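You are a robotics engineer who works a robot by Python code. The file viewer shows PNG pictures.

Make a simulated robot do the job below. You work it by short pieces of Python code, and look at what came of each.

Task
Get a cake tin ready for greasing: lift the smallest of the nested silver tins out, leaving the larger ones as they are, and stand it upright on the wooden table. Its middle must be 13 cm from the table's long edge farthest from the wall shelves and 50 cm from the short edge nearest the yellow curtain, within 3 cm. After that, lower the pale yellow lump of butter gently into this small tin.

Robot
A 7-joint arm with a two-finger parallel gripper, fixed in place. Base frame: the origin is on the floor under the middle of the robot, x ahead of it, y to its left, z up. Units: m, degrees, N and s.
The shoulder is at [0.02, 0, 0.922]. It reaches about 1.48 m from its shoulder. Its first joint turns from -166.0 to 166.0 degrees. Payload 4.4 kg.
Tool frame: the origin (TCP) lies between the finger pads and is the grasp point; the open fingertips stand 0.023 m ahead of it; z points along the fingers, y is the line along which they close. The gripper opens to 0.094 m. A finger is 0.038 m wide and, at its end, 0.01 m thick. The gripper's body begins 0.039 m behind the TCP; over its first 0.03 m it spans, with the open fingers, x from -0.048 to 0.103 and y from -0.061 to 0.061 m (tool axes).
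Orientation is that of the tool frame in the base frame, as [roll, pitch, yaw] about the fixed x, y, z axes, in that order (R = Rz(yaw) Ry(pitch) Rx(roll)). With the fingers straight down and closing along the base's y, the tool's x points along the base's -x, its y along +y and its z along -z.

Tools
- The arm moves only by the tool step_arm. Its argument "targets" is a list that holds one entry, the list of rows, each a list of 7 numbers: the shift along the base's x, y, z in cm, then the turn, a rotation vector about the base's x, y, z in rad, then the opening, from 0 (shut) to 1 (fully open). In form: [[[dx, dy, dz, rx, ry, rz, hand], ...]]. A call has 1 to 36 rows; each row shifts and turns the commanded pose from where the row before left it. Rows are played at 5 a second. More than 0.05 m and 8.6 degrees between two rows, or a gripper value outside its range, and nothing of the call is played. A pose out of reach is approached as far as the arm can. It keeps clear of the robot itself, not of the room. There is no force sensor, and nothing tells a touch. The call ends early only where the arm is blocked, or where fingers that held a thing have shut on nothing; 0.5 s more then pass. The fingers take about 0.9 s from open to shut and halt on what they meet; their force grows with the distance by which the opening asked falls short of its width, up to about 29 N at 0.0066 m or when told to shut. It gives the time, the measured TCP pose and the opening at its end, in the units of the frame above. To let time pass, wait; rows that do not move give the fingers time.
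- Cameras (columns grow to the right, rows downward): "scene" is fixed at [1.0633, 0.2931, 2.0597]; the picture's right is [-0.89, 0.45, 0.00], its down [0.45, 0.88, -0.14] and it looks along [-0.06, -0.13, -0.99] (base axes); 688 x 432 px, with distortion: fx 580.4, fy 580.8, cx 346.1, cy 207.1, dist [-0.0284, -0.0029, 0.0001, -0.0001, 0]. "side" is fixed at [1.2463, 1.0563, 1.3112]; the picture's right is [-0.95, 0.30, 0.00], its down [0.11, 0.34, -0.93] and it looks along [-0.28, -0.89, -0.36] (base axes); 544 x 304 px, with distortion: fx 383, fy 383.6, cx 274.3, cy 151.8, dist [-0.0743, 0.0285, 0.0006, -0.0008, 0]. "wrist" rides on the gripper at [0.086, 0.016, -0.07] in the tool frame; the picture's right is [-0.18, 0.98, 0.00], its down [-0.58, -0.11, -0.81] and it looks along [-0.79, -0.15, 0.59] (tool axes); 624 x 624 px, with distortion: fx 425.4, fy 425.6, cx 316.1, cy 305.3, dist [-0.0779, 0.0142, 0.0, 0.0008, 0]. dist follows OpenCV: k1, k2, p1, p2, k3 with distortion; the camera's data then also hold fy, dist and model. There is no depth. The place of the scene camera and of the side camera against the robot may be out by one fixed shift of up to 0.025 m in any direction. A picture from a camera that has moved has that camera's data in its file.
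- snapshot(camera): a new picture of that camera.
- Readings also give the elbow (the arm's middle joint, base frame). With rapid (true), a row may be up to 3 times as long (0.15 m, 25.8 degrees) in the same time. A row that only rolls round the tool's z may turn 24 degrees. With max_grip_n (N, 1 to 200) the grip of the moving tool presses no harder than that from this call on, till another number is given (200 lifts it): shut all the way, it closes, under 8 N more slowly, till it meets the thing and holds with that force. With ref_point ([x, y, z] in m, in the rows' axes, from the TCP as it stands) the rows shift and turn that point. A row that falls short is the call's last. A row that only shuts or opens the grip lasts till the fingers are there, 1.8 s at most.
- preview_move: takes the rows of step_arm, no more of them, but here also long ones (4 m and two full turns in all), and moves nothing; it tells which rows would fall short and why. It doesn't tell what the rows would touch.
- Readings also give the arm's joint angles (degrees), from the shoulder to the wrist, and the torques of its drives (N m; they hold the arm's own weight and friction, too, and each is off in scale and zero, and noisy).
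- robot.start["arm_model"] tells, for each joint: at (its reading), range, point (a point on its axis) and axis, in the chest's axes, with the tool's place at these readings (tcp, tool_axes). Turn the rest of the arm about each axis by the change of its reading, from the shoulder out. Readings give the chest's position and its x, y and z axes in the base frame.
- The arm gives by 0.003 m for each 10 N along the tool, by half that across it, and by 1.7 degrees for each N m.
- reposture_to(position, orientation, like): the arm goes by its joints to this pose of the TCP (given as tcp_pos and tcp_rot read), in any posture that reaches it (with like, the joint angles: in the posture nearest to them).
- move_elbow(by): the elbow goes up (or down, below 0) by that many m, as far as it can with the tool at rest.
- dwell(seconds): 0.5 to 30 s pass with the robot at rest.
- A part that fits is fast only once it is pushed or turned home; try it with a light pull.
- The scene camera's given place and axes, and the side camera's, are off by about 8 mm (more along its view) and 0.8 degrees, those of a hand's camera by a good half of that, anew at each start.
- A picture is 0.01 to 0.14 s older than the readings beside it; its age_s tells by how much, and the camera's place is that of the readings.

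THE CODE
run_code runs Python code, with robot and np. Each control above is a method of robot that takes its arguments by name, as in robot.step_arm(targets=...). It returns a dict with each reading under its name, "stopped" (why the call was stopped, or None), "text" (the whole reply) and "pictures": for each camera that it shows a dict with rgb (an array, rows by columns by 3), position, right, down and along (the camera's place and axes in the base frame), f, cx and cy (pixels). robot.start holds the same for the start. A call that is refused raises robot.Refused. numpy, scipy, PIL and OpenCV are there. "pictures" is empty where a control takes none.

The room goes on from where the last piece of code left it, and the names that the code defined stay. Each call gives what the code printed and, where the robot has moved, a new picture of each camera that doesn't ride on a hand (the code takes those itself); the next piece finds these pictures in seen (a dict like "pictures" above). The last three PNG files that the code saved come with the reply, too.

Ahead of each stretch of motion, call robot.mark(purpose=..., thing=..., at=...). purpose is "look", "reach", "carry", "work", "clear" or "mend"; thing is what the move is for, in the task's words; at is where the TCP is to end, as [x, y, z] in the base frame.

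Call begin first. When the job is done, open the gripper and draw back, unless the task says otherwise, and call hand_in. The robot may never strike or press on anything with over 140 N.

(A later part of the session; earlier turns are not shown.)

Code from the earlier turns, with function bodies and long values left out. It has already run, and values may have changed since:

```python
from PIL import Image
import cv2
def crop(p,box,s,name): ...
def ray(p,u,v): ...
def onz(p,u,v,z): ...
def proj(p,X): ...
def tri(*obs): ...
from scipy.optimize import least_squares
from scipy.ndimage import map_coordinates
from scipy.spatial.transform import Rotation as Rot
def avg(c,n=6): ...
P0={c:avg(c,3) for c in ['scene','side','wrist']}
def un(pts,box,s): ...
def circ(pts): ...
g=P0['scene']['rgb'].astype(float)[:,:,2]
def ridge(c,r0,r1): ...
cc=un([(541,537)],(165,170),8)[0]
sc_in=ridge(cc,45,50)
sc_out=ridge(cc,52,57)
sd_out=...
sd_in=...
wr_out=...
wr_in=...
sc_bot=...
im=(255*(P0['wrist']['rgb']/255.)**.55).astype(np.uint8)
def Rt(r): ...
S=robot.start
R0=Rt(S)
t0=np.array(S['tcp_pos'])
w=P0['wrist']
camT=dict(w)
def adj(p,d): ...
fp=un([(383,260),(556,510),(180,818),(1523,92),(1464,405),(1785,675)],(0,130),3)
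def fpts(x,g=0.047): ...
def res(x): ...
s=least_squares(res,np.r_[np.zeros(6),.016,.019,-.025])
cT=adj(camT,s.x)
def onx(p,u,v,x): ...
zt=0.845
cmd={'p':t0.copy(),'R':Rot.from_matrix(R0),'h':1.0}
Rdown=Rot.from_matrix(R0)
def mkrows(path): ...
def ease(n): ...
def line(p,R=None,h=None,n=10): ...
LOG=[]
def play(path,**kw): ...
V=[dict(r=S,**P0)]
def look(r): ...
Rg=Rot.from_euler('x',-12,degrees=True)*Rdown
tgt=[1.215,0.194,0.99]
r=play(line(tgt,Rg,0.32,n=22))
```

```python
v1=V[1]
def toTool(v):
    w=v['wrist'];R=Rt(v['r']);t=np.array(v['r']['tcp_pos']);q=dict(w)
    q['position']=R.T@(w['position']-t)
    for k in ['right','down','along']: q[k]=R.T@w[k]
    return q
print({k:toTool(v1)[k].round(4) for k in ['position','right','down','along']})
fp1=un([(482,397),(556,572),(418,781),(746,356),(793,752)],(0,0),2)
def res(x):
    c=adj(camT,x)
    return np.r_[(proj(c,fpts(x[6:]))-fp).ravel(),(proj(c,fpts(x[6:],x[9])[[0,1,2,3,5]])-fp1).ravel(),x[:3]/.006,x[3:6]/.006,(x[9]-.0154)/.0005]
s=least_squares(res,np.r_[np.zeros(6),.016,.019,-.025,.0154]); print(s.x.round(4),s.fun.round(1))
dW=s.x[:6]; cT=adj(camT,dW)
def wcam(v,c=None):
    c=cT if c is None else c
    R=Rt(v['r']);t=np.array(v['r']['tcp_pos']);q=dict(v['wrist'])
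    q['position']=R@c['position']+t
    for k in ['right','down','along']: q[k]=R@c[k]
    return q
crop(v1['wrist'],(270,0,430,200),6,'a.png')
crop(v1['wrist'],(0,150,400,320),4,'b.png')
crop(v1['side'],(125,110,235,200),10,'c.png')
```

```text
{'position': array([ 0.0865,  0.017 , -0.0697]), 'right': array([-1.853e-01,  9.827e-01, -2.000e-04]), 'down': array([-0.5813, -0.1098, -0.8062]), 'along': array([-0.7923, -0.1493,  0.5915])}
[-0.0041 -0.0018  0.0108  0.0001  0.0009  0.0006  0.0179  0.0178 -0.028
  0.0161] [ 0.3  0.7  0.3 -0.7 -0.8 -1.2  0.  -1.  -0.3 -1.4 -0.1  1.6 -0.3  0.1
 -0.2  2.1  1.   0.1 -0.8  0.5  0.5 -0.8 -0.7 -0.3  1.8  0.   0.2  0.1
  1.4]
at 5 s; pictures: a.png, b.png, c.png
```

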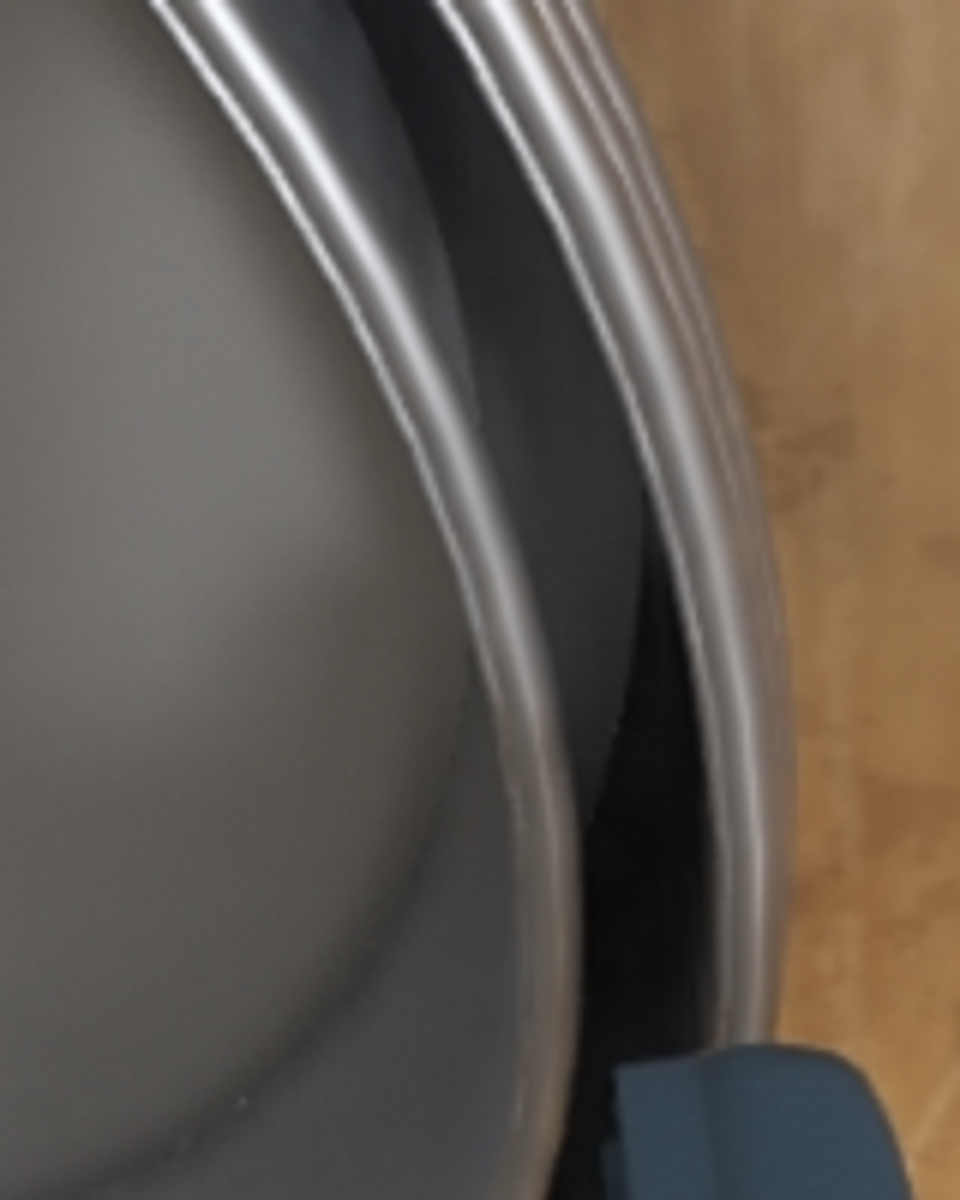

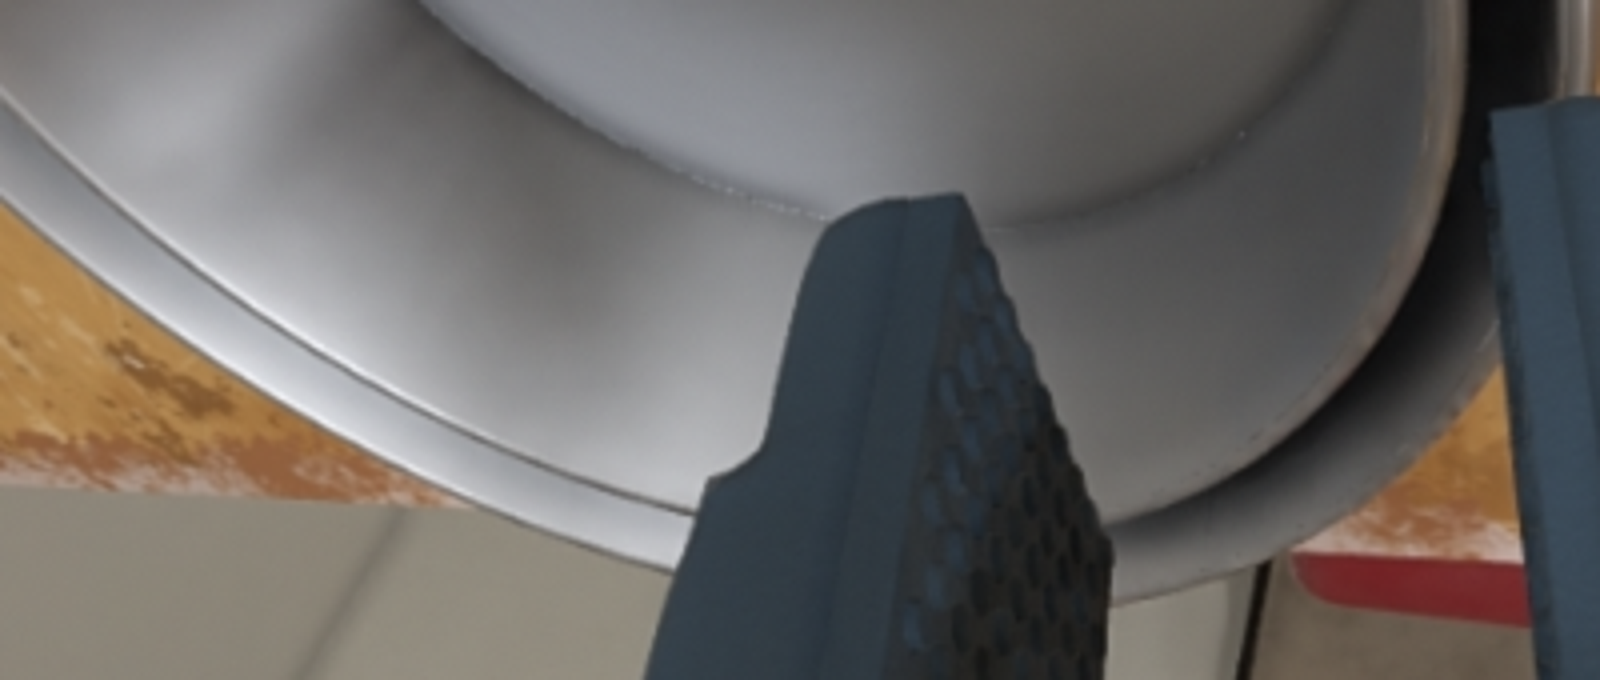

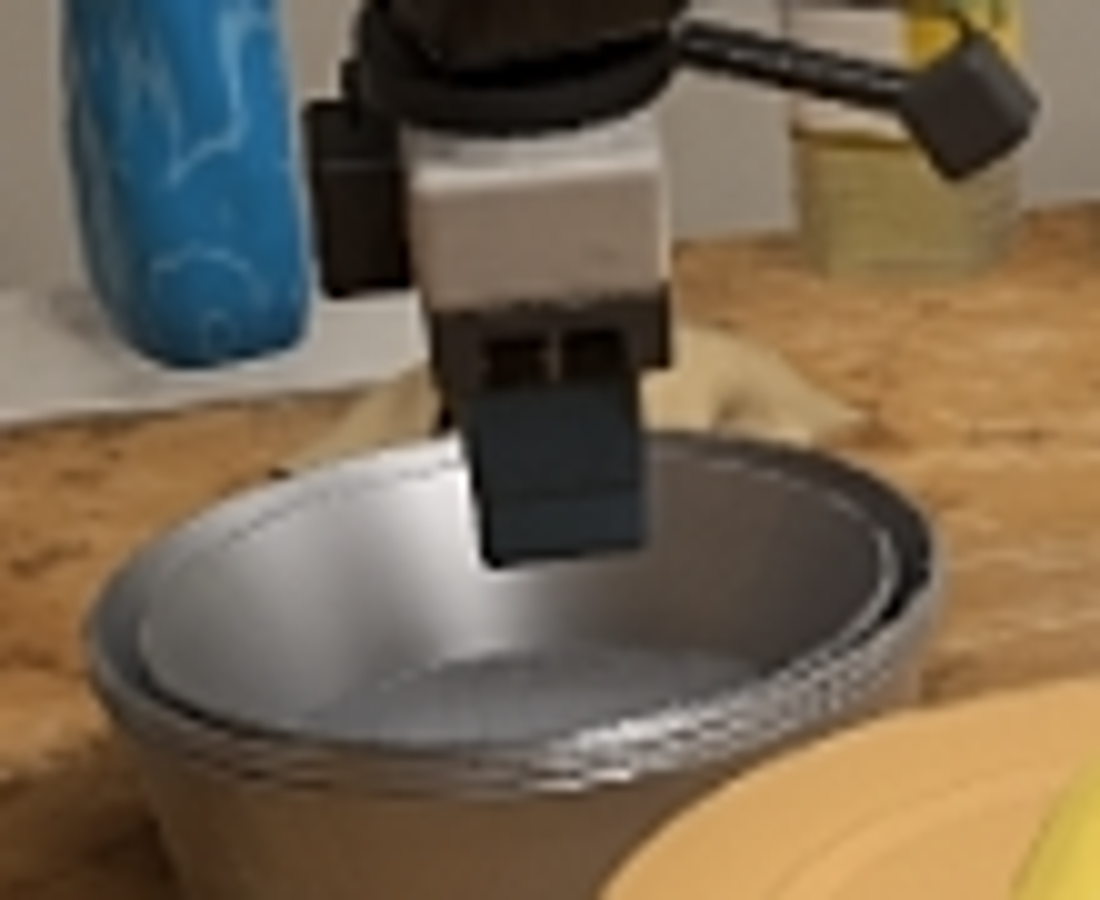

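```python
A=lambda p:un(p,(270,0),6); B=lambda p:un(p,(0,150),4); W=lambda p:un(p,(0,0),2)
s_outer=np.r_[A([(240,0),(325,130),(420,300),(490,465),(545,640),(577,800),(583,930),(575,1060),(552,1195)]),B([(1400,302),(1300,432),(1200,492),(1120,523),(690,517),(500,455),(300,342),(150,228),(30,112)])]
s_inner=A([(150,0),(250,150),(340,305),(410,440),(460,580),(497,730),(515,880),(516,1050)])
l_inner=A([(435,0),(490,110),(555,230),(625,415),(670,570),(703,730),(718,870),(715,1020)])
l_outer=B([(0,203),(200,352),(400,470),(550,538),(670,572),(1120,604),(1250,568),(1370,500),(1480,390)])
s_bot=np.r_[W([(59,20),(75,100),(110,180),(160,250)]),B([(420,2),(550,105),(700,180),(810,214),(1010,231),(1130,202),(1242,134)])]
def cres(p,pts,c,r,z):
    X=np.array([onz(p,u,v,z) for u,v in pts]); d=X[:,:2]-c; n=np.linalg.norm(d,axis=1)
    Y=np.c_[c+d/n[:,None]*r,np.full(len(X),z)]; T=np.c_[-d[:,1],d[:,0],np.zeros(len(X))]*.01
    a=proj(p,Y); t=proj(p,Y+T)-a; t/=np.linalg.norm(t,axis=1)[:,None]; e=pts-a
    return e[:,0]*t[:,1]-e[:,1]*t[:,0]
w1=wcam(V[1]); w0=wcam(V[0])
for z in [.905,.91,.915,.92,.925]:
    print(z)
    for n,pts in [('s_outer',s_outer),('l_outer',l_outer)]:
        c,r_,e=circ([onz(w1,u,v,z) for u,v in pts]); print('  ',n,c.round(4),round(r_,4),round(e,4))
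    c,r_,e=circ([onz(w0,u,v,z) for u,v in wr_in]); print('   w0 in',c.round(4),round(r_,4),round(e,4))
def ortho(p,z,x0=.8,x1=1.45,y0=-.42,y1=.6,res=.001):
    xs=np.arange(x0,x1,res);ys=np.arange(y0,y1,res);Y,X=np.meshgrid(ys,xs)
    Pn=np.c_[X.ravel(),Y.ravel(),np.full(X.size,z)]
    uv=proj(p,Pn); d=Pn-p['position']; ok=d@p['along']/np.linalg.norm(d,axis=1)>.62; uv[~ok]=-10
    uv=uv.reshape(*X.shape,2).astype(np.float32)
    return cv2.remap(p['rgb'],uv[...,0],uv[...,1],cv2.INTER_CUBIC)
Image.fromarray(np.vstack([np.hstack([ortho(P0['scene'],.85),ortho(P0['side'],.85)]),np.hstack([ortho(w0,.85),ortho(w1,.85)])])).save('a.png')
```

```text
0.905
   s_outer [1.2247 0.0971] 0.0962 0.0007
   l_outer [1.2258 0.0927] 0.1129 0.0005
   w0 in [1.2188 0.0957] 0.0962 0.0005
0.91
   s_outer [1.2215 0.1015] 0.0927 0.0007
   l_outer [1.2225 0.0973] 0.1088 0.0005
   w0 in [1.2085 0.0961] 0.0948 0.0005
0.915
   s_outer [1.2182 0.1059] 0.0893 0.0006
   l_outer [1.2192 0.1018] 0.1048 0.0004
   w0 in [1.1982 0.0965] 0.0934 0.0005
0.92
   s_outer [1.215  0.1103] 0.0858 0.0006
   l_outer [1.2159 0.1064] 0.1007 0.0004
   w0 in [1.188 0.097] 0.092 0.0005
0.925
   s_outer [1.2118 0.1148] 0.0824 0.0006
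   l_outer [1.2126 0.111 ] 0.0967 0.0004
   w0 in [1.1777 0.0974] 0.0906 0.0005
at 5 s; pictures: none, as the robot has not moved
```

View /workdir/runs/start0/a.png

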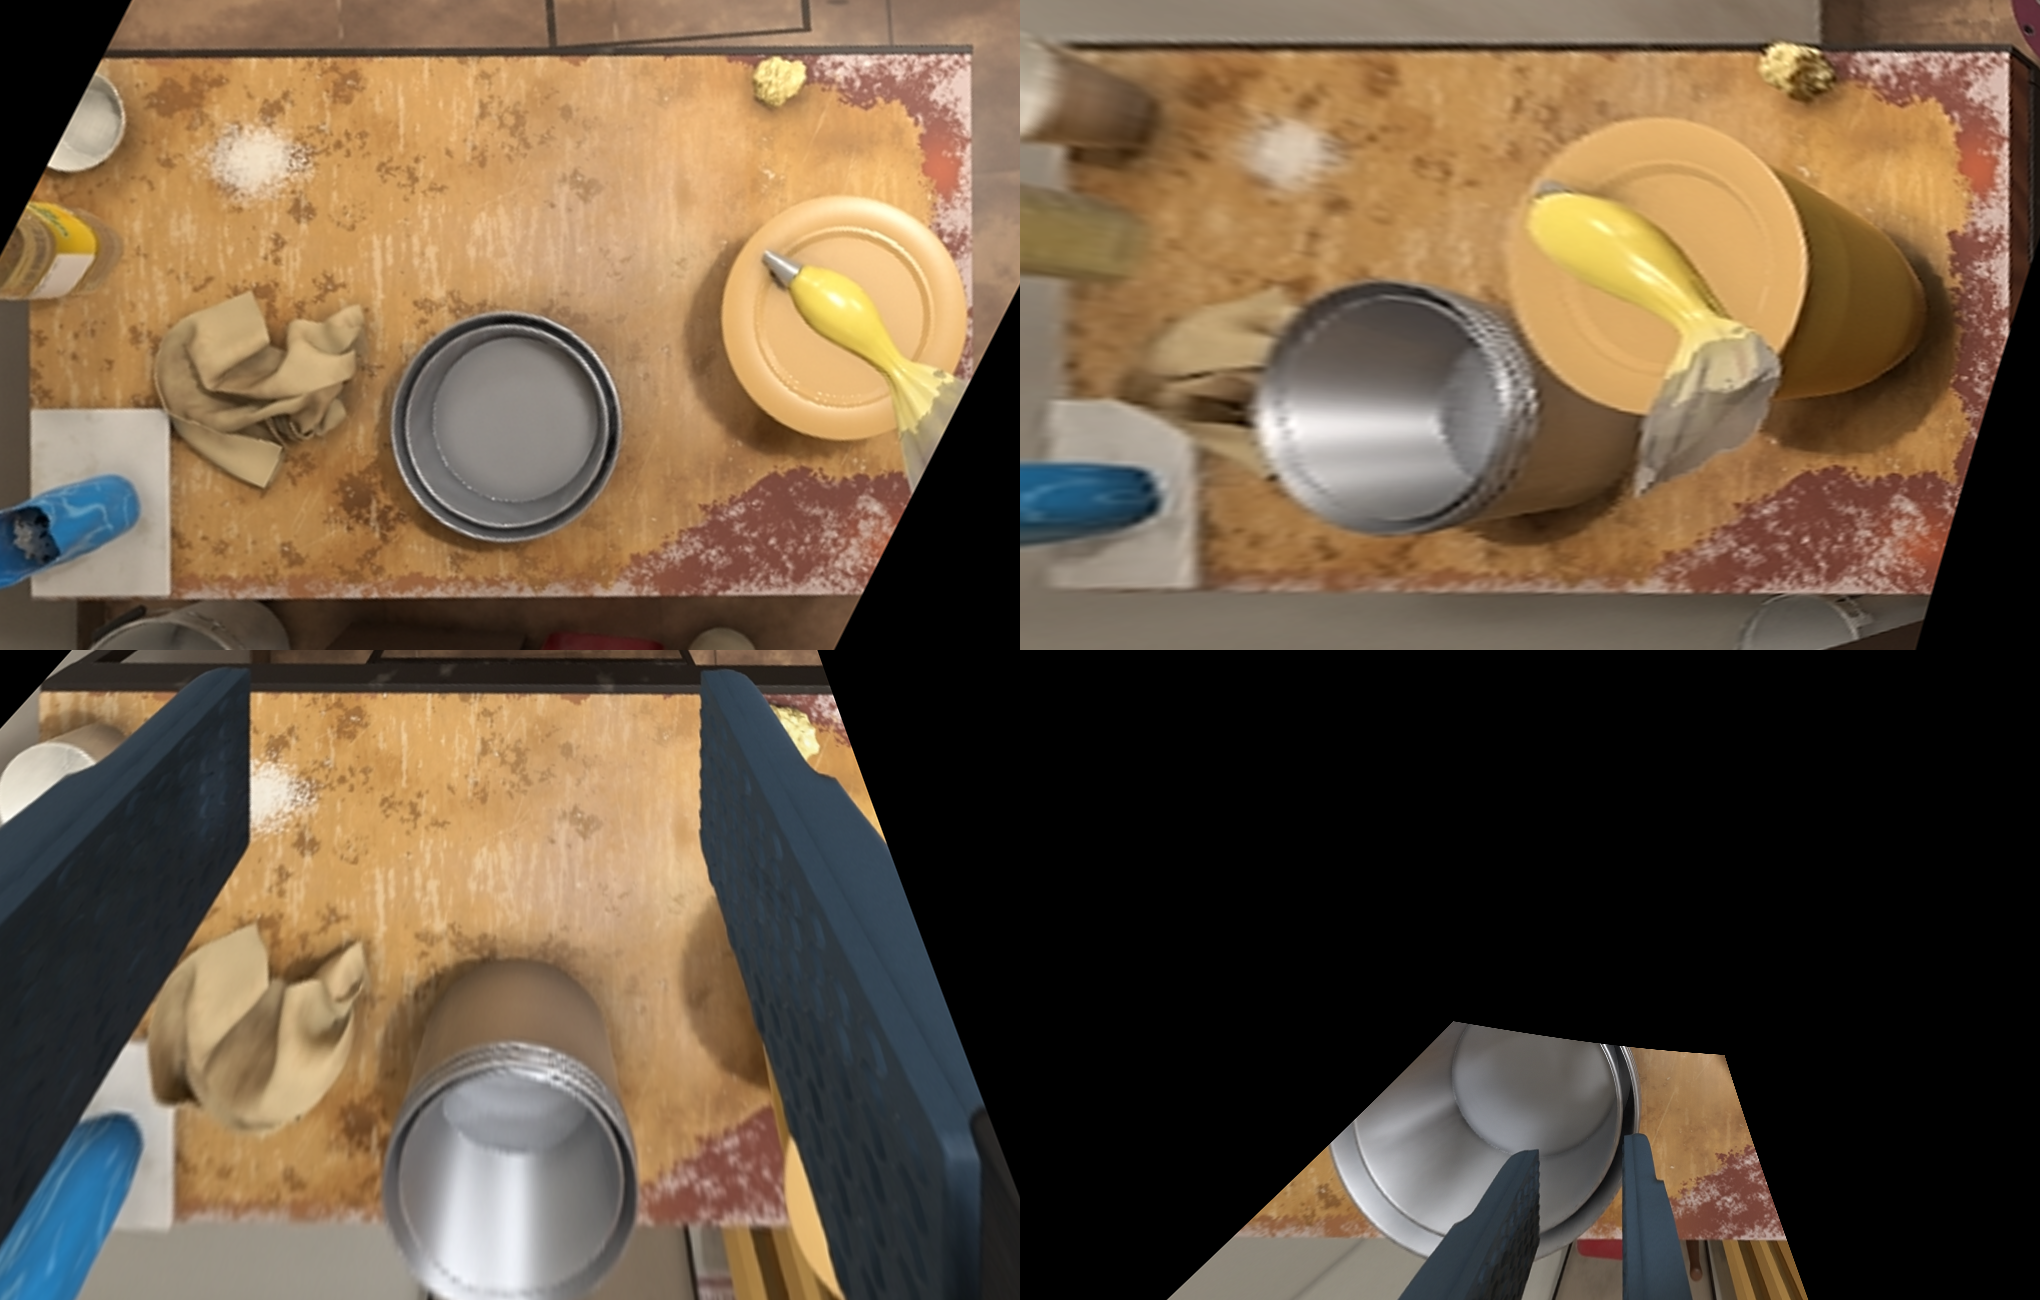

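```python
def hp(im):
    g=cv2.cvtColor(im,cv2.COLOR_RGB2GRAY).astype(np.float32); return cv2.GaussianBlur(g,(0,0),1.6)-cv2.GaussianBlur(g,(0,0),8)
def match(pa,pb,z,hw=22,sr=30,th=.72,step=22):
    oa,ob=ortho(pa,z),ortho(pb,z); a,b=hp(oa),hp(ob); out=[]
    b=cv2.copyMakeBorder(b,sr,sr,sr,sr,cv2.BORDER_CONSTANT,0)
    for i in range(60,590,step):
        for j in range(50,965,step):
            t=a[i-hw:i+hw+1,j-hw:j+hw+1]
            if oa[i-hw:i+hw+1,j-hw:j+hw+1].max(2).min()==0: continue
            x,y=.8+i*.001,-.42+j*.001
            if np.hypot(x-1.225,y-.09)<.14 or np.hypot(x-1.118,y-.425)<.145 or np.hypot(x-.88,y-.36)<.05 or (1.07<x and y<-.04) or y<-.28: continue
            m=cv2.matchTemplate(b[i-hw:i+hw+2*sr+1,j-hw:j+hw+2*sr+1],t,cv2.TM_CCOEFF_NORMED)
            _,mx,_,(u,v)=cv2.minMaxLoc(m)
            if mx>th and 0<u<2*sr and 0<v<2*sr:
                du=.5*(m[v,u-1]-m[v,u+1])/(m[v,u-1]-2*mx+m[v,u+1]); dv=.5*(m[v-1,u]-m[v+1,u])/(m[v-1,u]-2*mx+m[v+1,u])
                out.append(np.r_[proj(pa,[x,y,z])[0],proj(pb,[x+(v+dv-sr)*.001,y+(u+du-sr)*.001,z])[0]])
    return np.array(out)
def rays(p,uv):
    K=np.array([[p['f'],0,p['cx']],[0,p['fy'],p['cy']],[0,0,1]])
    xy=cv2.undistortPointsIter(np.ascontiguousarray(uv,float).reshape(-1,1,2),K,np.array(p['dist'],float),None,None,(3,100,1e-12))[:,0]
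    return xy[:,:1]*p['right']+xy[:,1:]*p['down']+p['along']
def onZ(p,uv,z):
    d=rays(p,uv); return p['position']+d*((z-p['position'][2])/d[:,2])[:,None]
def cres(p,pts,c,r,z):
    X=onZ(p,pts,z); d=X[:,:2]-c; n=np.linalg.norm(d,axis=1)
    Y=np.c_[c+d/n[:,None]*r,np.full(len(X),z)]; T=np.c_[-d[:,1],d[:,0],np.zeros(len(X))]*.01
    a=proj(p,Y); t=proj(p,Y+T)-a; t/=np.linalg.norm(t,axis=1)[:,None]; e=pts-a
    return e[:,0]*t[:,1]-e[:,1]*t[:,0]
def tw(v,X): return np.array(X)@Rt(v['r']).T+np.array(v['r']['tcp_pos'])
sdf0=un([(470,757),(634,753),(226,698),(370,701)],(360,0),12); sdX0=tw(V[0],[[-.018,.047,.023],[.018,.056,.023],[-.018,-.056,.023],[.018,-.047,.023]])
sdf1=un([(492,568),(645,548)],(125,110),10); sdX1=tw(V[1],[[-.018,.024,.023],[.018,.024,.023]])
x=np.r_[dW,np.zeros(12),.84, 1.22,.098,.094,.907, 1.22,.098,.107,.91, .081,.85]
def cams(x):
    c=adj(camT,x[:6]); return c,wcam(V[0],c),wcam(V[1],c),adj(P0['scene'],x[6:12]),adj(P0['side'],x[12:18])
def parts(x):
    c,a0,a1,sc,sd=cams(x); zt=x[18]; cs,rs,zs=x[19:21],x[21],x[22]; cl,rl,zl=x[23:25],x[25],x[26]
    o={}
    o['fing']=np.r_[(proj(c,fpts([.018,.018,-.028]))-fp).ravel(),(proj(c,fpts([.018,.018,-.028],.0161)[[0,1,2,3,5]])-fp1).ravel()]/2
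    for n,cam in [('w0',a0),('w1',a1),('sd',sd)]:
        m=M[n]; o[n]=(proj(sc,onZ(cam,m[:,2:],zt))-m[:,:2]).ravel()
    o['sdf']=np.r_[(proj(sd,sdX0)-sdf0).ravel(),(proj(sd,sdX1)-sdf1).ravel()]
    o['sc']=np.r_[cres(sc,sc_in[::3],cs,rs,zs),cres(sc,sc_out[::3],cl,rl,zl),cres(sc,sc_bot,cs,x[27],x[28])]
    o['sdr']=cres(sd,sd_in,cs,rs,zs+.001)
    o['w0r']=cres(a0,wr_in,cs,rs,zs+.001)
    o['w1r']=np.r_[cres(a1,s_outer[:9],cs,rs+.0018,zs),cres(a1,s_outer[9:],cs,rs+.001,zs+.0013),cres(a1,s_inner,cs,rs-.0018,zs),cres(a1,l_inner,cl,rl-.0018,zl),cres(a1,l_outer,cl,rl+.001,zl+.0013),cres(a1,s_bot,cs,x[27],x[28])]/2
    o['pr']=np.r_[x[:3]/.006,x[3:6]/.008,x[6:9]/.015,x[9:12]/.014,x[12:15]/.015,x[15:18]/.014]
    return o
for it in range(2):
    c,a0,a1,sc,sd=cams(x); sr=30 if it==0 else 6
    M={'w0':match(sc,a0,x[18],sr=sr),'w1':match(sc,a1,x[18],sr=sr,step=14),'sd':match(sc,sd,x[18],sr=sr)}
    print({k:len(m) for k,m in M.items()})
    s=least_squares(lambda x:np.concatenate(list(parts(x).values())),x,loss='soft_l1',x_scale=.01); x=s.x
    print(x[:18].reshape(3,6).round(4),x[18:].round(4)); print({k:round(float(np.sqrt(np.mean(e**2))),2) for k,e in parts(x).items()})
XB=x.copy(); cT,a0,a1,SC,SD=cams(x)
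print(parts(x)['sdf'].round(1))
print(onZ(SC,np.r_[un([(797,880),(765,893),(350,1117),(325,0)],(400,245),8),[[309,0],[95,135],[232,430],[150,41]]],x[18]).round(4))
print('gap', onZ(a1,s_outer[:9],x[22]).round(4), onZ(a1,l_inner,x[26]).round(4), onZ(a1,s_inner,x[22]).round(4))
```

```text
{'w0': 291, 'w1': 106, 'sd': 267}
[[-0.0037 -0.0017  0.0111  0.0025 -0.003  -0.    ]
 [ 0.0065 -0.0094  0.0118  0.0091  0.0026 -0.006 ]
 [ 0.0057 -0.0012 -0.0035 -0.0005 -0.0025  0.0024]] [0.8396 1.2225 0.0954 0.0957 0.9059 1.2223 0.095  0.1086 0.9092 0.0825
 0.8528]
{'fing': 0.48, 'w0': 2.46, 'w1': 6.61, 'sd': 0.46, 'sdf': 0.36, 'sc': 0.39, 'sdr': 0.41, 'w0r': 0.52, 'w1r': 0.78, 'pr': 0.59}
{'w0': 269, 'w1': 48, 'sd': 265}
[[-0.0037 -0.0018  0.0109  0.002  -0.0017  0.0001]
 [ 0.0102 -0.0041  0.0124  0.0053  0.0034 -0.0077]
 [ 0.0101  0.0015 -0.0051 -0.0009 -0.0024  0.0008]] [0.837  1.2244 0.0948 0.096  0.9038 1.2245 0.0947 0.109  0.9074 0.0825
 0.8515]
{'fing': 0.47, 'w0': 0.15, 'w1': 0.2, 'sd': 0.23, 'sdf': 0.51, 'sc': 0.18, 'sdr': 0.35, 'w0r': 0.5, 'w1r': 0.43, 'pr': 0.59}
[ 0.5 -0.6 -0.1 -0.2  0.4 -0.3  0.5 -0.6  0.4 -0.7  0.8 -0.6]
[[ 0.8481  0.5626  0.837 ]
 [ 0.8572  0.5616  0.837 ]
 [ 0.9804  0.561   0.837 ]
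 [ 0.8475  0.3041  0.837 ]
 [ 0.8446 -0.3192  0.837 ]
 [ 1.4039 -0.2551  0.837 ]
 [ 1.4083  0.4412  0.837 ]
 [ 1.2059 -0.3967  0.837 ]]
gap [[1.1773 0.1806 0.9038]
 [1.1838 0.1838 0.9038]
 [1.1927 0.1875 0.9038]
 [1.202  0.1902 0.9038]
 [1.2126 0.1921 0.9038]
 [1.2232 0.193  0.9038]
 [1.2327 0.1925 0.9038]
 [1.2429 0.191  0.9038]
 [1.2547 0.1883 0.9038]] [[1.1773 0.1911 0.9074]
 [1.1825 0.1931 0.9074]
 [1.1884 0.1957 0.9074]
 [1.1981 0.1984 0.9074]
 [1.2069 0.2002 0.9074]
 [1.2167 0.2015 0.9074]
 [1.2261 0.2019 0.9074]
 [1.2372 0.2011 0.9074]] [[1.1768 0.176  0.9038]
 [1.1843 0.1797 0.9038]
 [1.1926 0.1831 0.9038]
 [1.2002 0.1858 0.9038]
 [1.2086 0.1876 0.9038]
 [1.2183 0.1886 0.9038]
 [1.2288 0.1885 0.9038]
 [1.242  0.1871 0.9038]]
at 5 s; pictures: none, as the robot has not moved
```

```python
from math import comb
def bez(pts,R=None,h=None,n=10,hs=1.0,rs=(0,1)):
    pts=np.array([cmd['p']]+[np.array(p,float) for p in pts]); k=len(pts)-1
    R=cmd['R'] if R is None else R; h=cmd['h'] if h is None else h; rv=(R*cmd['R'].inv()).as_rotvec()
    return [(sum(comb(k,i)*s**i*(1-s)**(k-i)*pts[i] for i in range(k+1)),Rot.from_rotvec(rv*np.clip((s-rs[0])/(rs[1]-rs[0]),0,1))*cmd['R'],float(np.clip(cmd['h']+(h-cmd['h'])*min(1,s/hs),0,1))) for s in ease(n)]
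def chain(*fs):
    sv=dict(cmd); path=[]
    for f in fs:
        path+=f(); cmd['p'],cmd['R'],cmd['h']=path[-1]
    cmd.update(sv); return path
robot.mark(purpose='work',thing='smallest silver tin (slide it aside to make room for a finger)',at=[1.2237,0.1716,0.921])
r=play(chain(lambda:bez([[1.2237,.159,.965],[1.2237,.159,.921]],n=8),lambda:line([1.2237,.1716,.921],n=6)))
v=look(r)
```

```text
clock: 7.9
tcp_pos: [1.2233, 0.1702, 0.9215]
tcp_rot: [-168.1, -0.1, -179.9]
finger_gap: 0.0308
joint angles: [-9.7, 57.4, 5.2, 43.1, -12.0, 76.6, 12.7]
joint torques: [-0.96, -108.95, -71.95, -21.26, -0.15, 0.06, -0.01]
elbow: [0.6225, 0.1036, 1.2145]
joints allow a turn about the tool's z of: [160.0, -180.0]
chest position: [0.0005, 0.0003, 0.9228]
chest axes: [[1.0, 0.0, 0.0], [0.0, 1.0, 0.0], [0.0, 0.0, 1.0]]
stopped None cmd [1.2237 0.1716 0.921 ]
std 0.4118261915015791
std 0.4132905218008256
std 1.5558243617137848
at 8 s; pictures: scene, side, w.png
```

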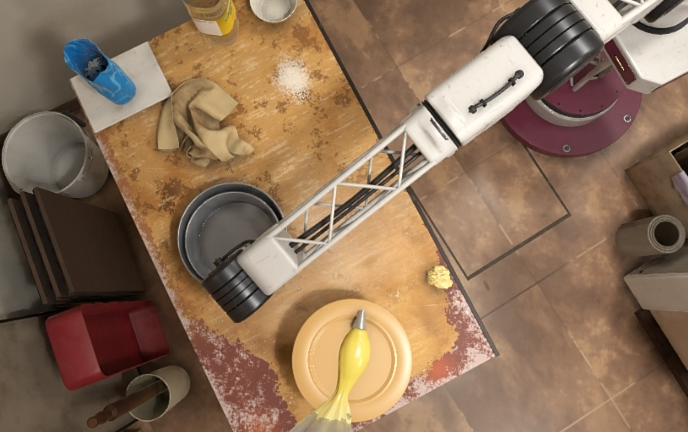

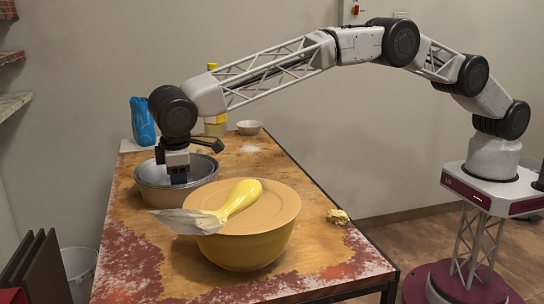

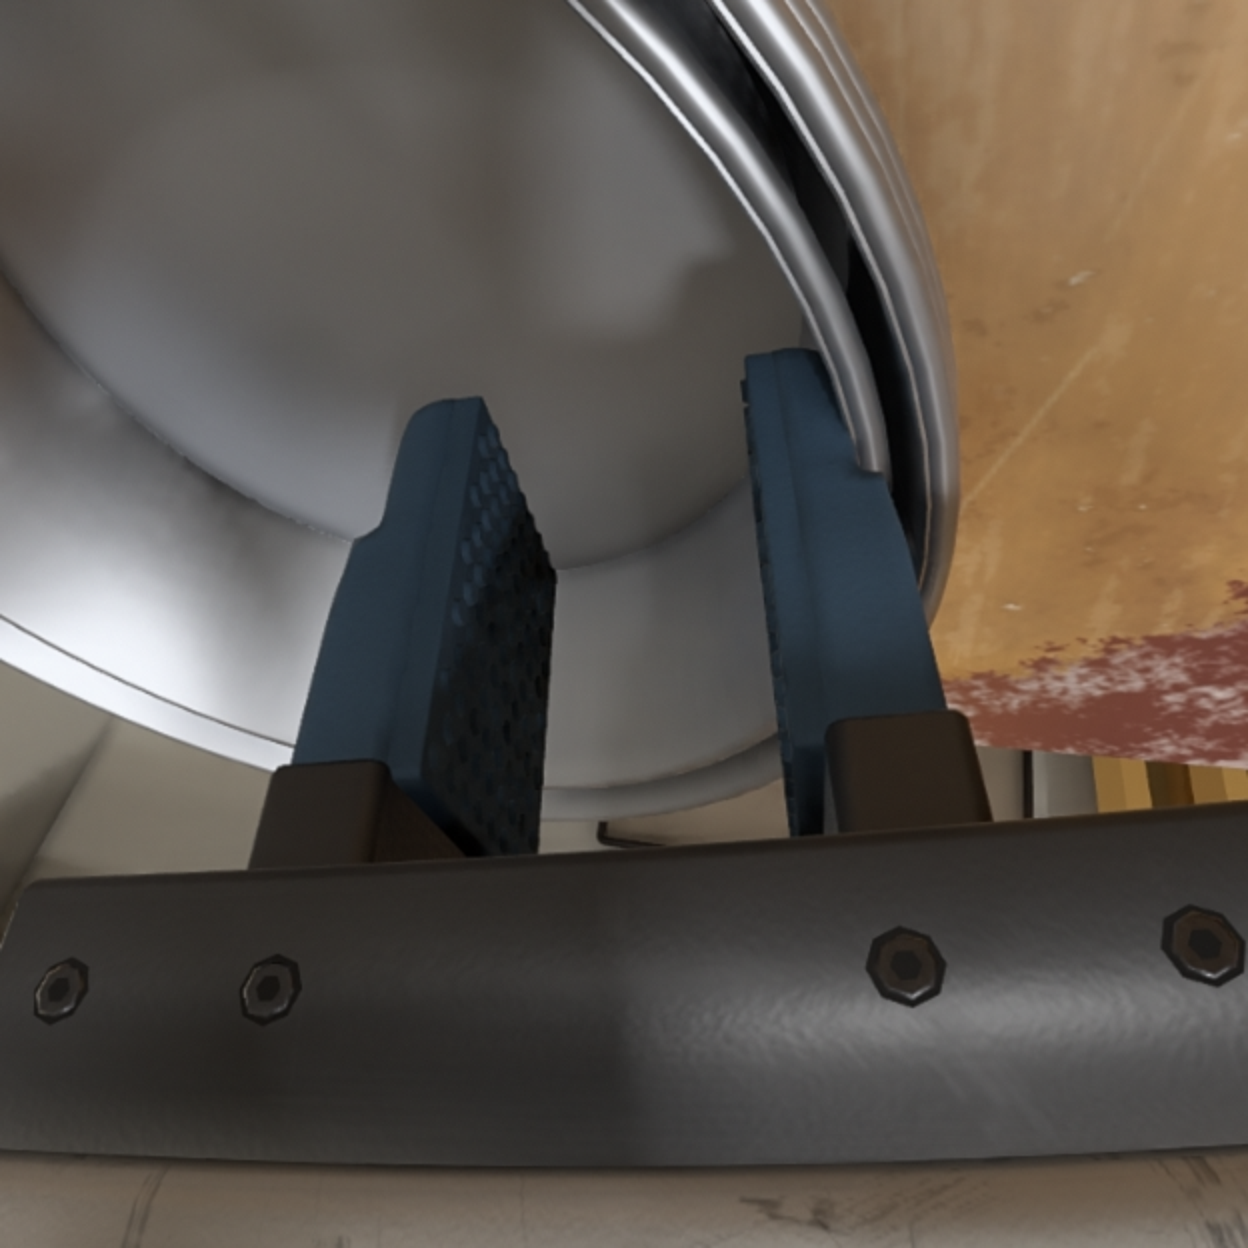

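```python
a2=wcam(V[2])
print('small inner',onZ(a2,W([(568,0),(650,85),(730,180),(790,285),(830,370),(853,435)]),XB[22]).round(4))
print('small outer',onZ(a2,W([(645,0),(730,100),(800,203),(848,297),(876,385),(888,460)]),XB[22]).round(4))
print('large inner',onZ(a2,W([(705,0),(780,105),(845,215),(895,345),(918,440),(922,520)]),XB[26]).round(4))
def rad(X,c): return np.linalg.norm(X[:,:2]-c,axis=1).round(4)
print(rad(onZ(a2,W([(568,0),(650,85),(730,180),(790,285),(830,370),(853,435)]),XB[22]),XB[19:21]))
print(rad(onZ(a2,W([(645,0),(730,100),(800,203),(848,297),(876,385),(888,460)]),XB[22]),XB[19:21]))
print(rad(onZ(a2,W([(705,0),(780,105),(845,215),(895,345),(918,440),(922,520)]),XB[26]),XB[23:25]))
def wi(c,p): q=dict(c); q['rgb']=p['rgb']; return q
def ridgeW(p,c,r0,r1,z,angs):
    g=p['rgb'][:,:,2].astype(float); out=[]
    for a in np.radians(angs):
        rr=np.arange(r0,r1,.0001); X=np.c_[c[0]+rr*np.cos(a),c[1]+rr*np.sin(a),np.full(len(rr),z)]
        uv=proj(p,X); out.append(X[np.argmax(map_coordinates(g,[uv[:,1],uv[:,0]],order=3))])
    return np.array(out)
angs=np.arange(180,380,8)
for k in [0,1,2]:
    p=wi(SC,V[k]['scene'])
    print(k,circ(ridgeW(p,XB[19:21]+[0,.005*(k==2)],.093,.099,XB[22],angs)),circ(ridgeW(p,XB[23:25],.105,.112,XB[26],angs)))
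Image.fromarray(np.hstack([ortho(wi(SC,V[k]['scene']),.905,1.1,1.35,-.03,.22,.0003) for k in (0,2)])).save('a.png')
```

```text
small inner [[1.1637 0.1718 0.9038]
 [1.1708 0.1772 0.9038]
 [1.1794 0.183  0.9038]
 [1.1903 0.1878 0.9038]
 [1.2006 0.1916 0.9038]
 [1.2098 0.1941 0.9038]]
small outer [[1.1644 0.1779 0.9038]
 [1.1726 0.1837 0.9038]
 [1.182  0.1891 0.9038]
 [1.1918 0.1933 0.9038]
 [1.2026 0.1963 0.9038]
 [1.2135 0.1981 0.9038]]
large inner [[1.1638 0.1832 0.9074]
 [1.1718 0.1882 0.9074]
 [1.1813 0.1932 0.9074]
 [1.1948 0.198  0.9074]
 [1.207  0.201  0.9074]
 [1.2196 0.2024 0.9074]]
[0.098  0.0983 0.099  0.0991 0.0996 0.1004]
[0.1025 0.1029 0.1034 0.1038 0.1038 0.1039]
[0.1073 0.1073 0.1075 0.1074 0.1077 0.1078]
0 (array([1.22437933, 0.09484083]), np.float64(0.09587473994334547), np.float64(0.00019166412064779473)) (array([1.22409587, 0.09508272]), np.float64(0.10932460078160336), np.float64(0.00020905449076998964))
1 (array([1.22432729, 0.09478053]), np.float64(0.09590400483780062), np.float64(0.00020806404294656096)) (array([1.22410537, 0.0950047 ]), np.float64(0.10932804435202532), np.float64(0.00019506671610692143))
2 (array([1.22550887, 0.10045492]), np.float64(0.09604468719919913), np.float64(0.0001848039459010637)) (array([1.22411259, 0.09502851]), np.float64(0.10936501733754345), np.float64(0.00019543884387363886))
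at 8 s; pictures: a.png
```

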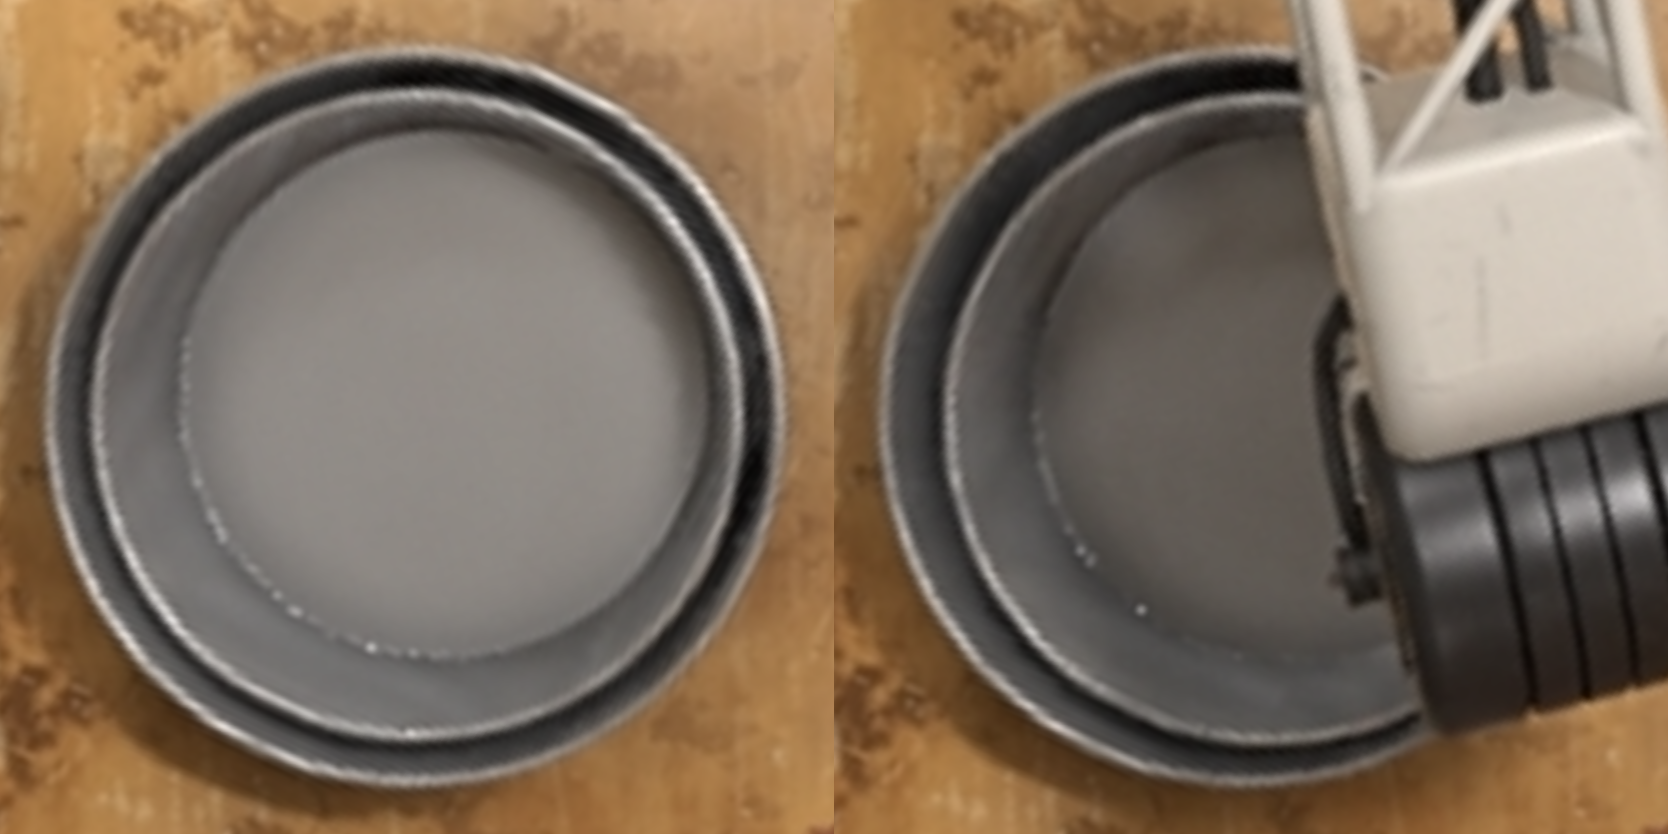

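View /workdir/runs/start0/a.png

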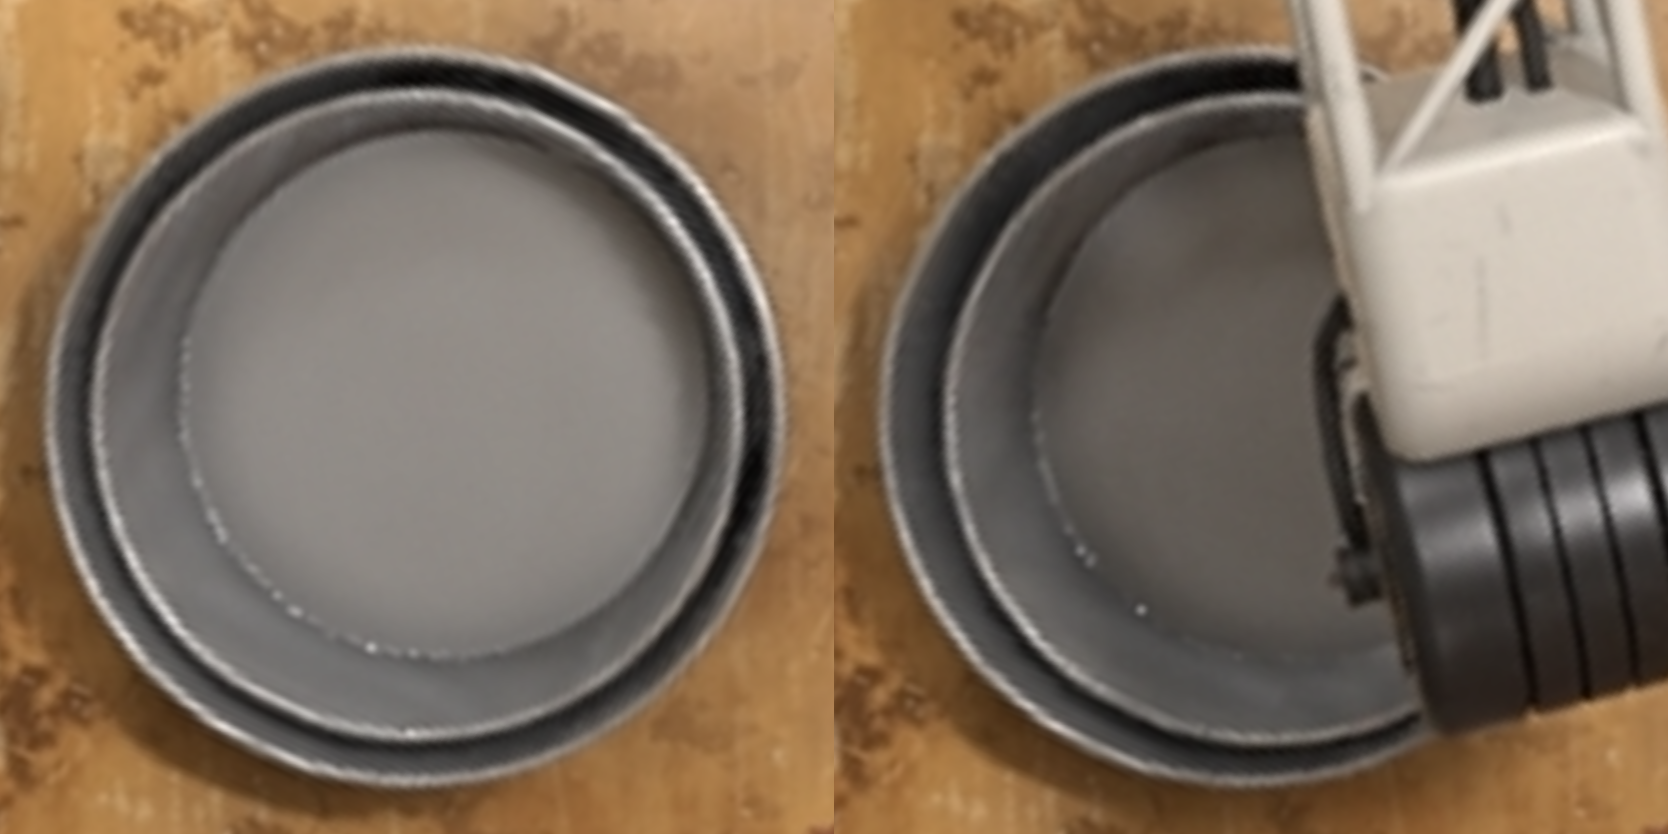

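```python
r=play(line([1.2237,.1736,.921],n=2))
Rg2=Rot.from_euler('x',12,degrees=True)*Rdown
robot.mark(purpose='reach',thing='smallest silver tin',at=[1.2245,0.008,0.9125])
r=play(bez([[1.2245,.07,.952],[1.2245,.0019,.942]],R=Rg2,h=.135,n=11,hs=.7))
v=look(r)
```

```text
clock: 8.5
tcp_pos: [1.2237, 0.1723, 0.9214]
tcp_rot: [-168.1, -0.1, -179.9]
finger_gap: 0.0308
joint angles: [-9.8, 57.6, 5.1, 42.9, -12.0, 76.8, 12.7]
joint torques: [-0.74, -109.82, -72.65, -21.09, -0.17, -0.02, -0.04]
elbow: [0.6179, 0.104, 1.214]
joints allow a turn about the tool's z of: [160.0, -180.0]
chest position: [0.0005, 0.0003, 0.9228]
chest axes: [[1.0, 0.0, 0.0], [0.0, 1.0, 0.0], [0.0, 0.0, 1.0]]
stopped None cmd [1.2237 0.1736 0.921 ]
clock: 11.0
tcp_pos: [1.2242, -0.0007, 0.941]
tcp_rot: [168.1, 0.1, -179.9]
finger_gap: 0.0129
joint angles: [1.7, 54.2, 6.5, 45.8, 12.4, 74.2, -5.4]
joint torques: [-0.77, -108.05, -72.59, -21.46, 0.44, 0.06, -0.09]
elbow: [0.6138, -0.0168, 1.2463]
joints allow a turn about the tool's z of: [170.0, -160.0]
chest position: [0.0005, 0.0003, 0.9228]
chest axes: [[1.0, 0.0, 0.0], [0.0, 1.0, 0.0], [0.0, 0.0, 1.0]]
stopped None cmd [1.2245 0.0019 0.942 ]
std 0.41266957364341084
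std 0.41201262577399383
std 4.095988624534297
at 11 s; pictures: scene, side, w.png
```

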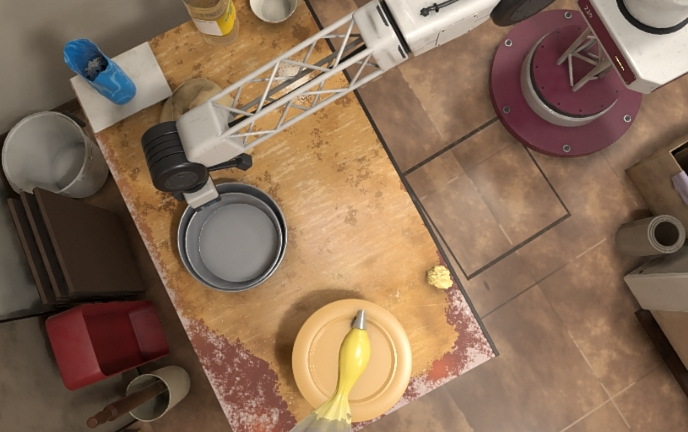

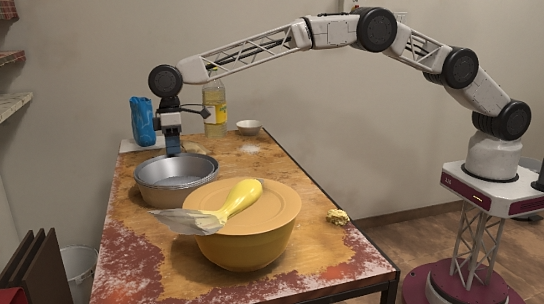

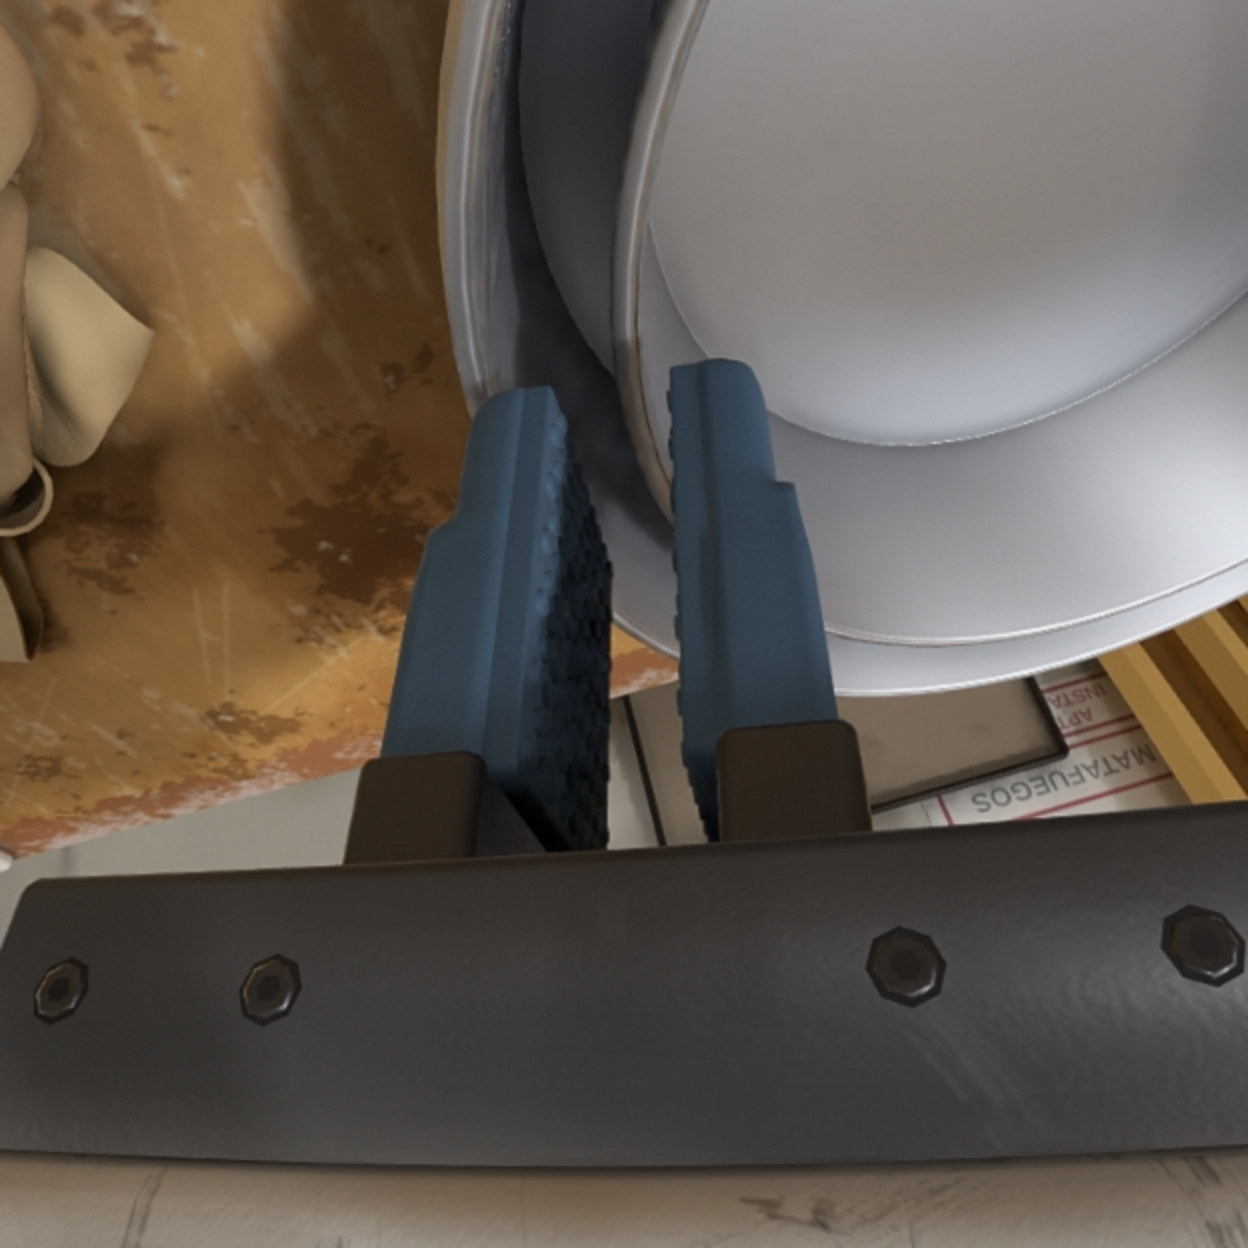

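```python
def look(r=None):
    v={c:avg(c,2) for c in ['scene','side','wrist']}
    rr=robot.snapshot(camera='wrist'); 
    v['r']=rr if 'tcp_pos' in rr else r
    V.append(v); crop(v['wrist'],(0,0,624,624),2,'w.png'); print('rest pose',v['r']['tcp_pos'],v['r']['tcp_rot']); return v
v=look(r); print(robot.snapshot(camera='wrist')['text'])
for k in range(len(V)): print(toTool(V[k])['position'].round(4))
p=wi(SC,v['scene']); angs=np.arange(-50,230,8)
print(circ(ridgeW(p,[1.2255,.1025],.0935,.0985,XB[22],angs)),circ(ridgeW(p,XB[23:25],.107,.112,XB[26],angs)))
def overlay(p,curves,name,s=2,box=None):
    im=np.array(Image.fromarray(p['rgb']).resize((p['rgb'].shape[1]*s,p['rgb'].shape[0]*s),Image.BICUBIC))
    for X,col in curves:
        d=X-p['position']; X=X[d@p['along']/np.linalg.norm(d,axis=1)>.6]
        for u,v_ in (proj(p,X)+.5)*s-.5: cv2.circle(im,(int(round(u)),int(round(v_))),1,col,-1)
    im=Image.fromarray(im)
    if box: im=im.crop([b*s for b in box])
    im.save(name)
def ring(c,r,z,n=240): a=np.linspace(0,2*np.pi,n); return np.c_[c[0]+r*np.cos(a),c[1]+r*np.sin(a),np.full(n,z)]
cs=circ(ridgeW(p,[1.2255,.1025],.0935,.0985,XB[22],angs))[0]
overlay(wcam(v),[(ring(cs,.0982,XB[22]),(255,0,0)),(ring(cs,.0938,XB[22]),(255,0,0)),(ring(XB[23:25],.1072,XB[26]),(0,255,0)),(ring(XB[23:25],.1115,XB[26]),(0,255,0)),(ring(cs,.0825,XB[28]),(0,0,255))],'w.png')
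```

```text
std 0.4138662342090152
std 0.41275436984004127
std 1.7997133019669078
rest pose [1.2242, -0.0007, 0.941] [168.1, 0.1, -179.9]
taken
[ 0.0854  0.0165 -0.0704]
[ 0.0865  0.017  -0.0697]
[ 0.0847  0.0167 -0.0681]
[ 0.0851  0.0163 -0.0694]
[ 0.0851  0.0163 -0.0694]
(array([1.22590624, 0.10245572]), np.float64(0.09601630669173868), np.float64(0.00026353952825041257)) (array([1.22432378, 0.09494671]), np.float64(0.10924012369104368), np.float64(0.00022351982637886295))
at 11 s; pictures: w.png
```

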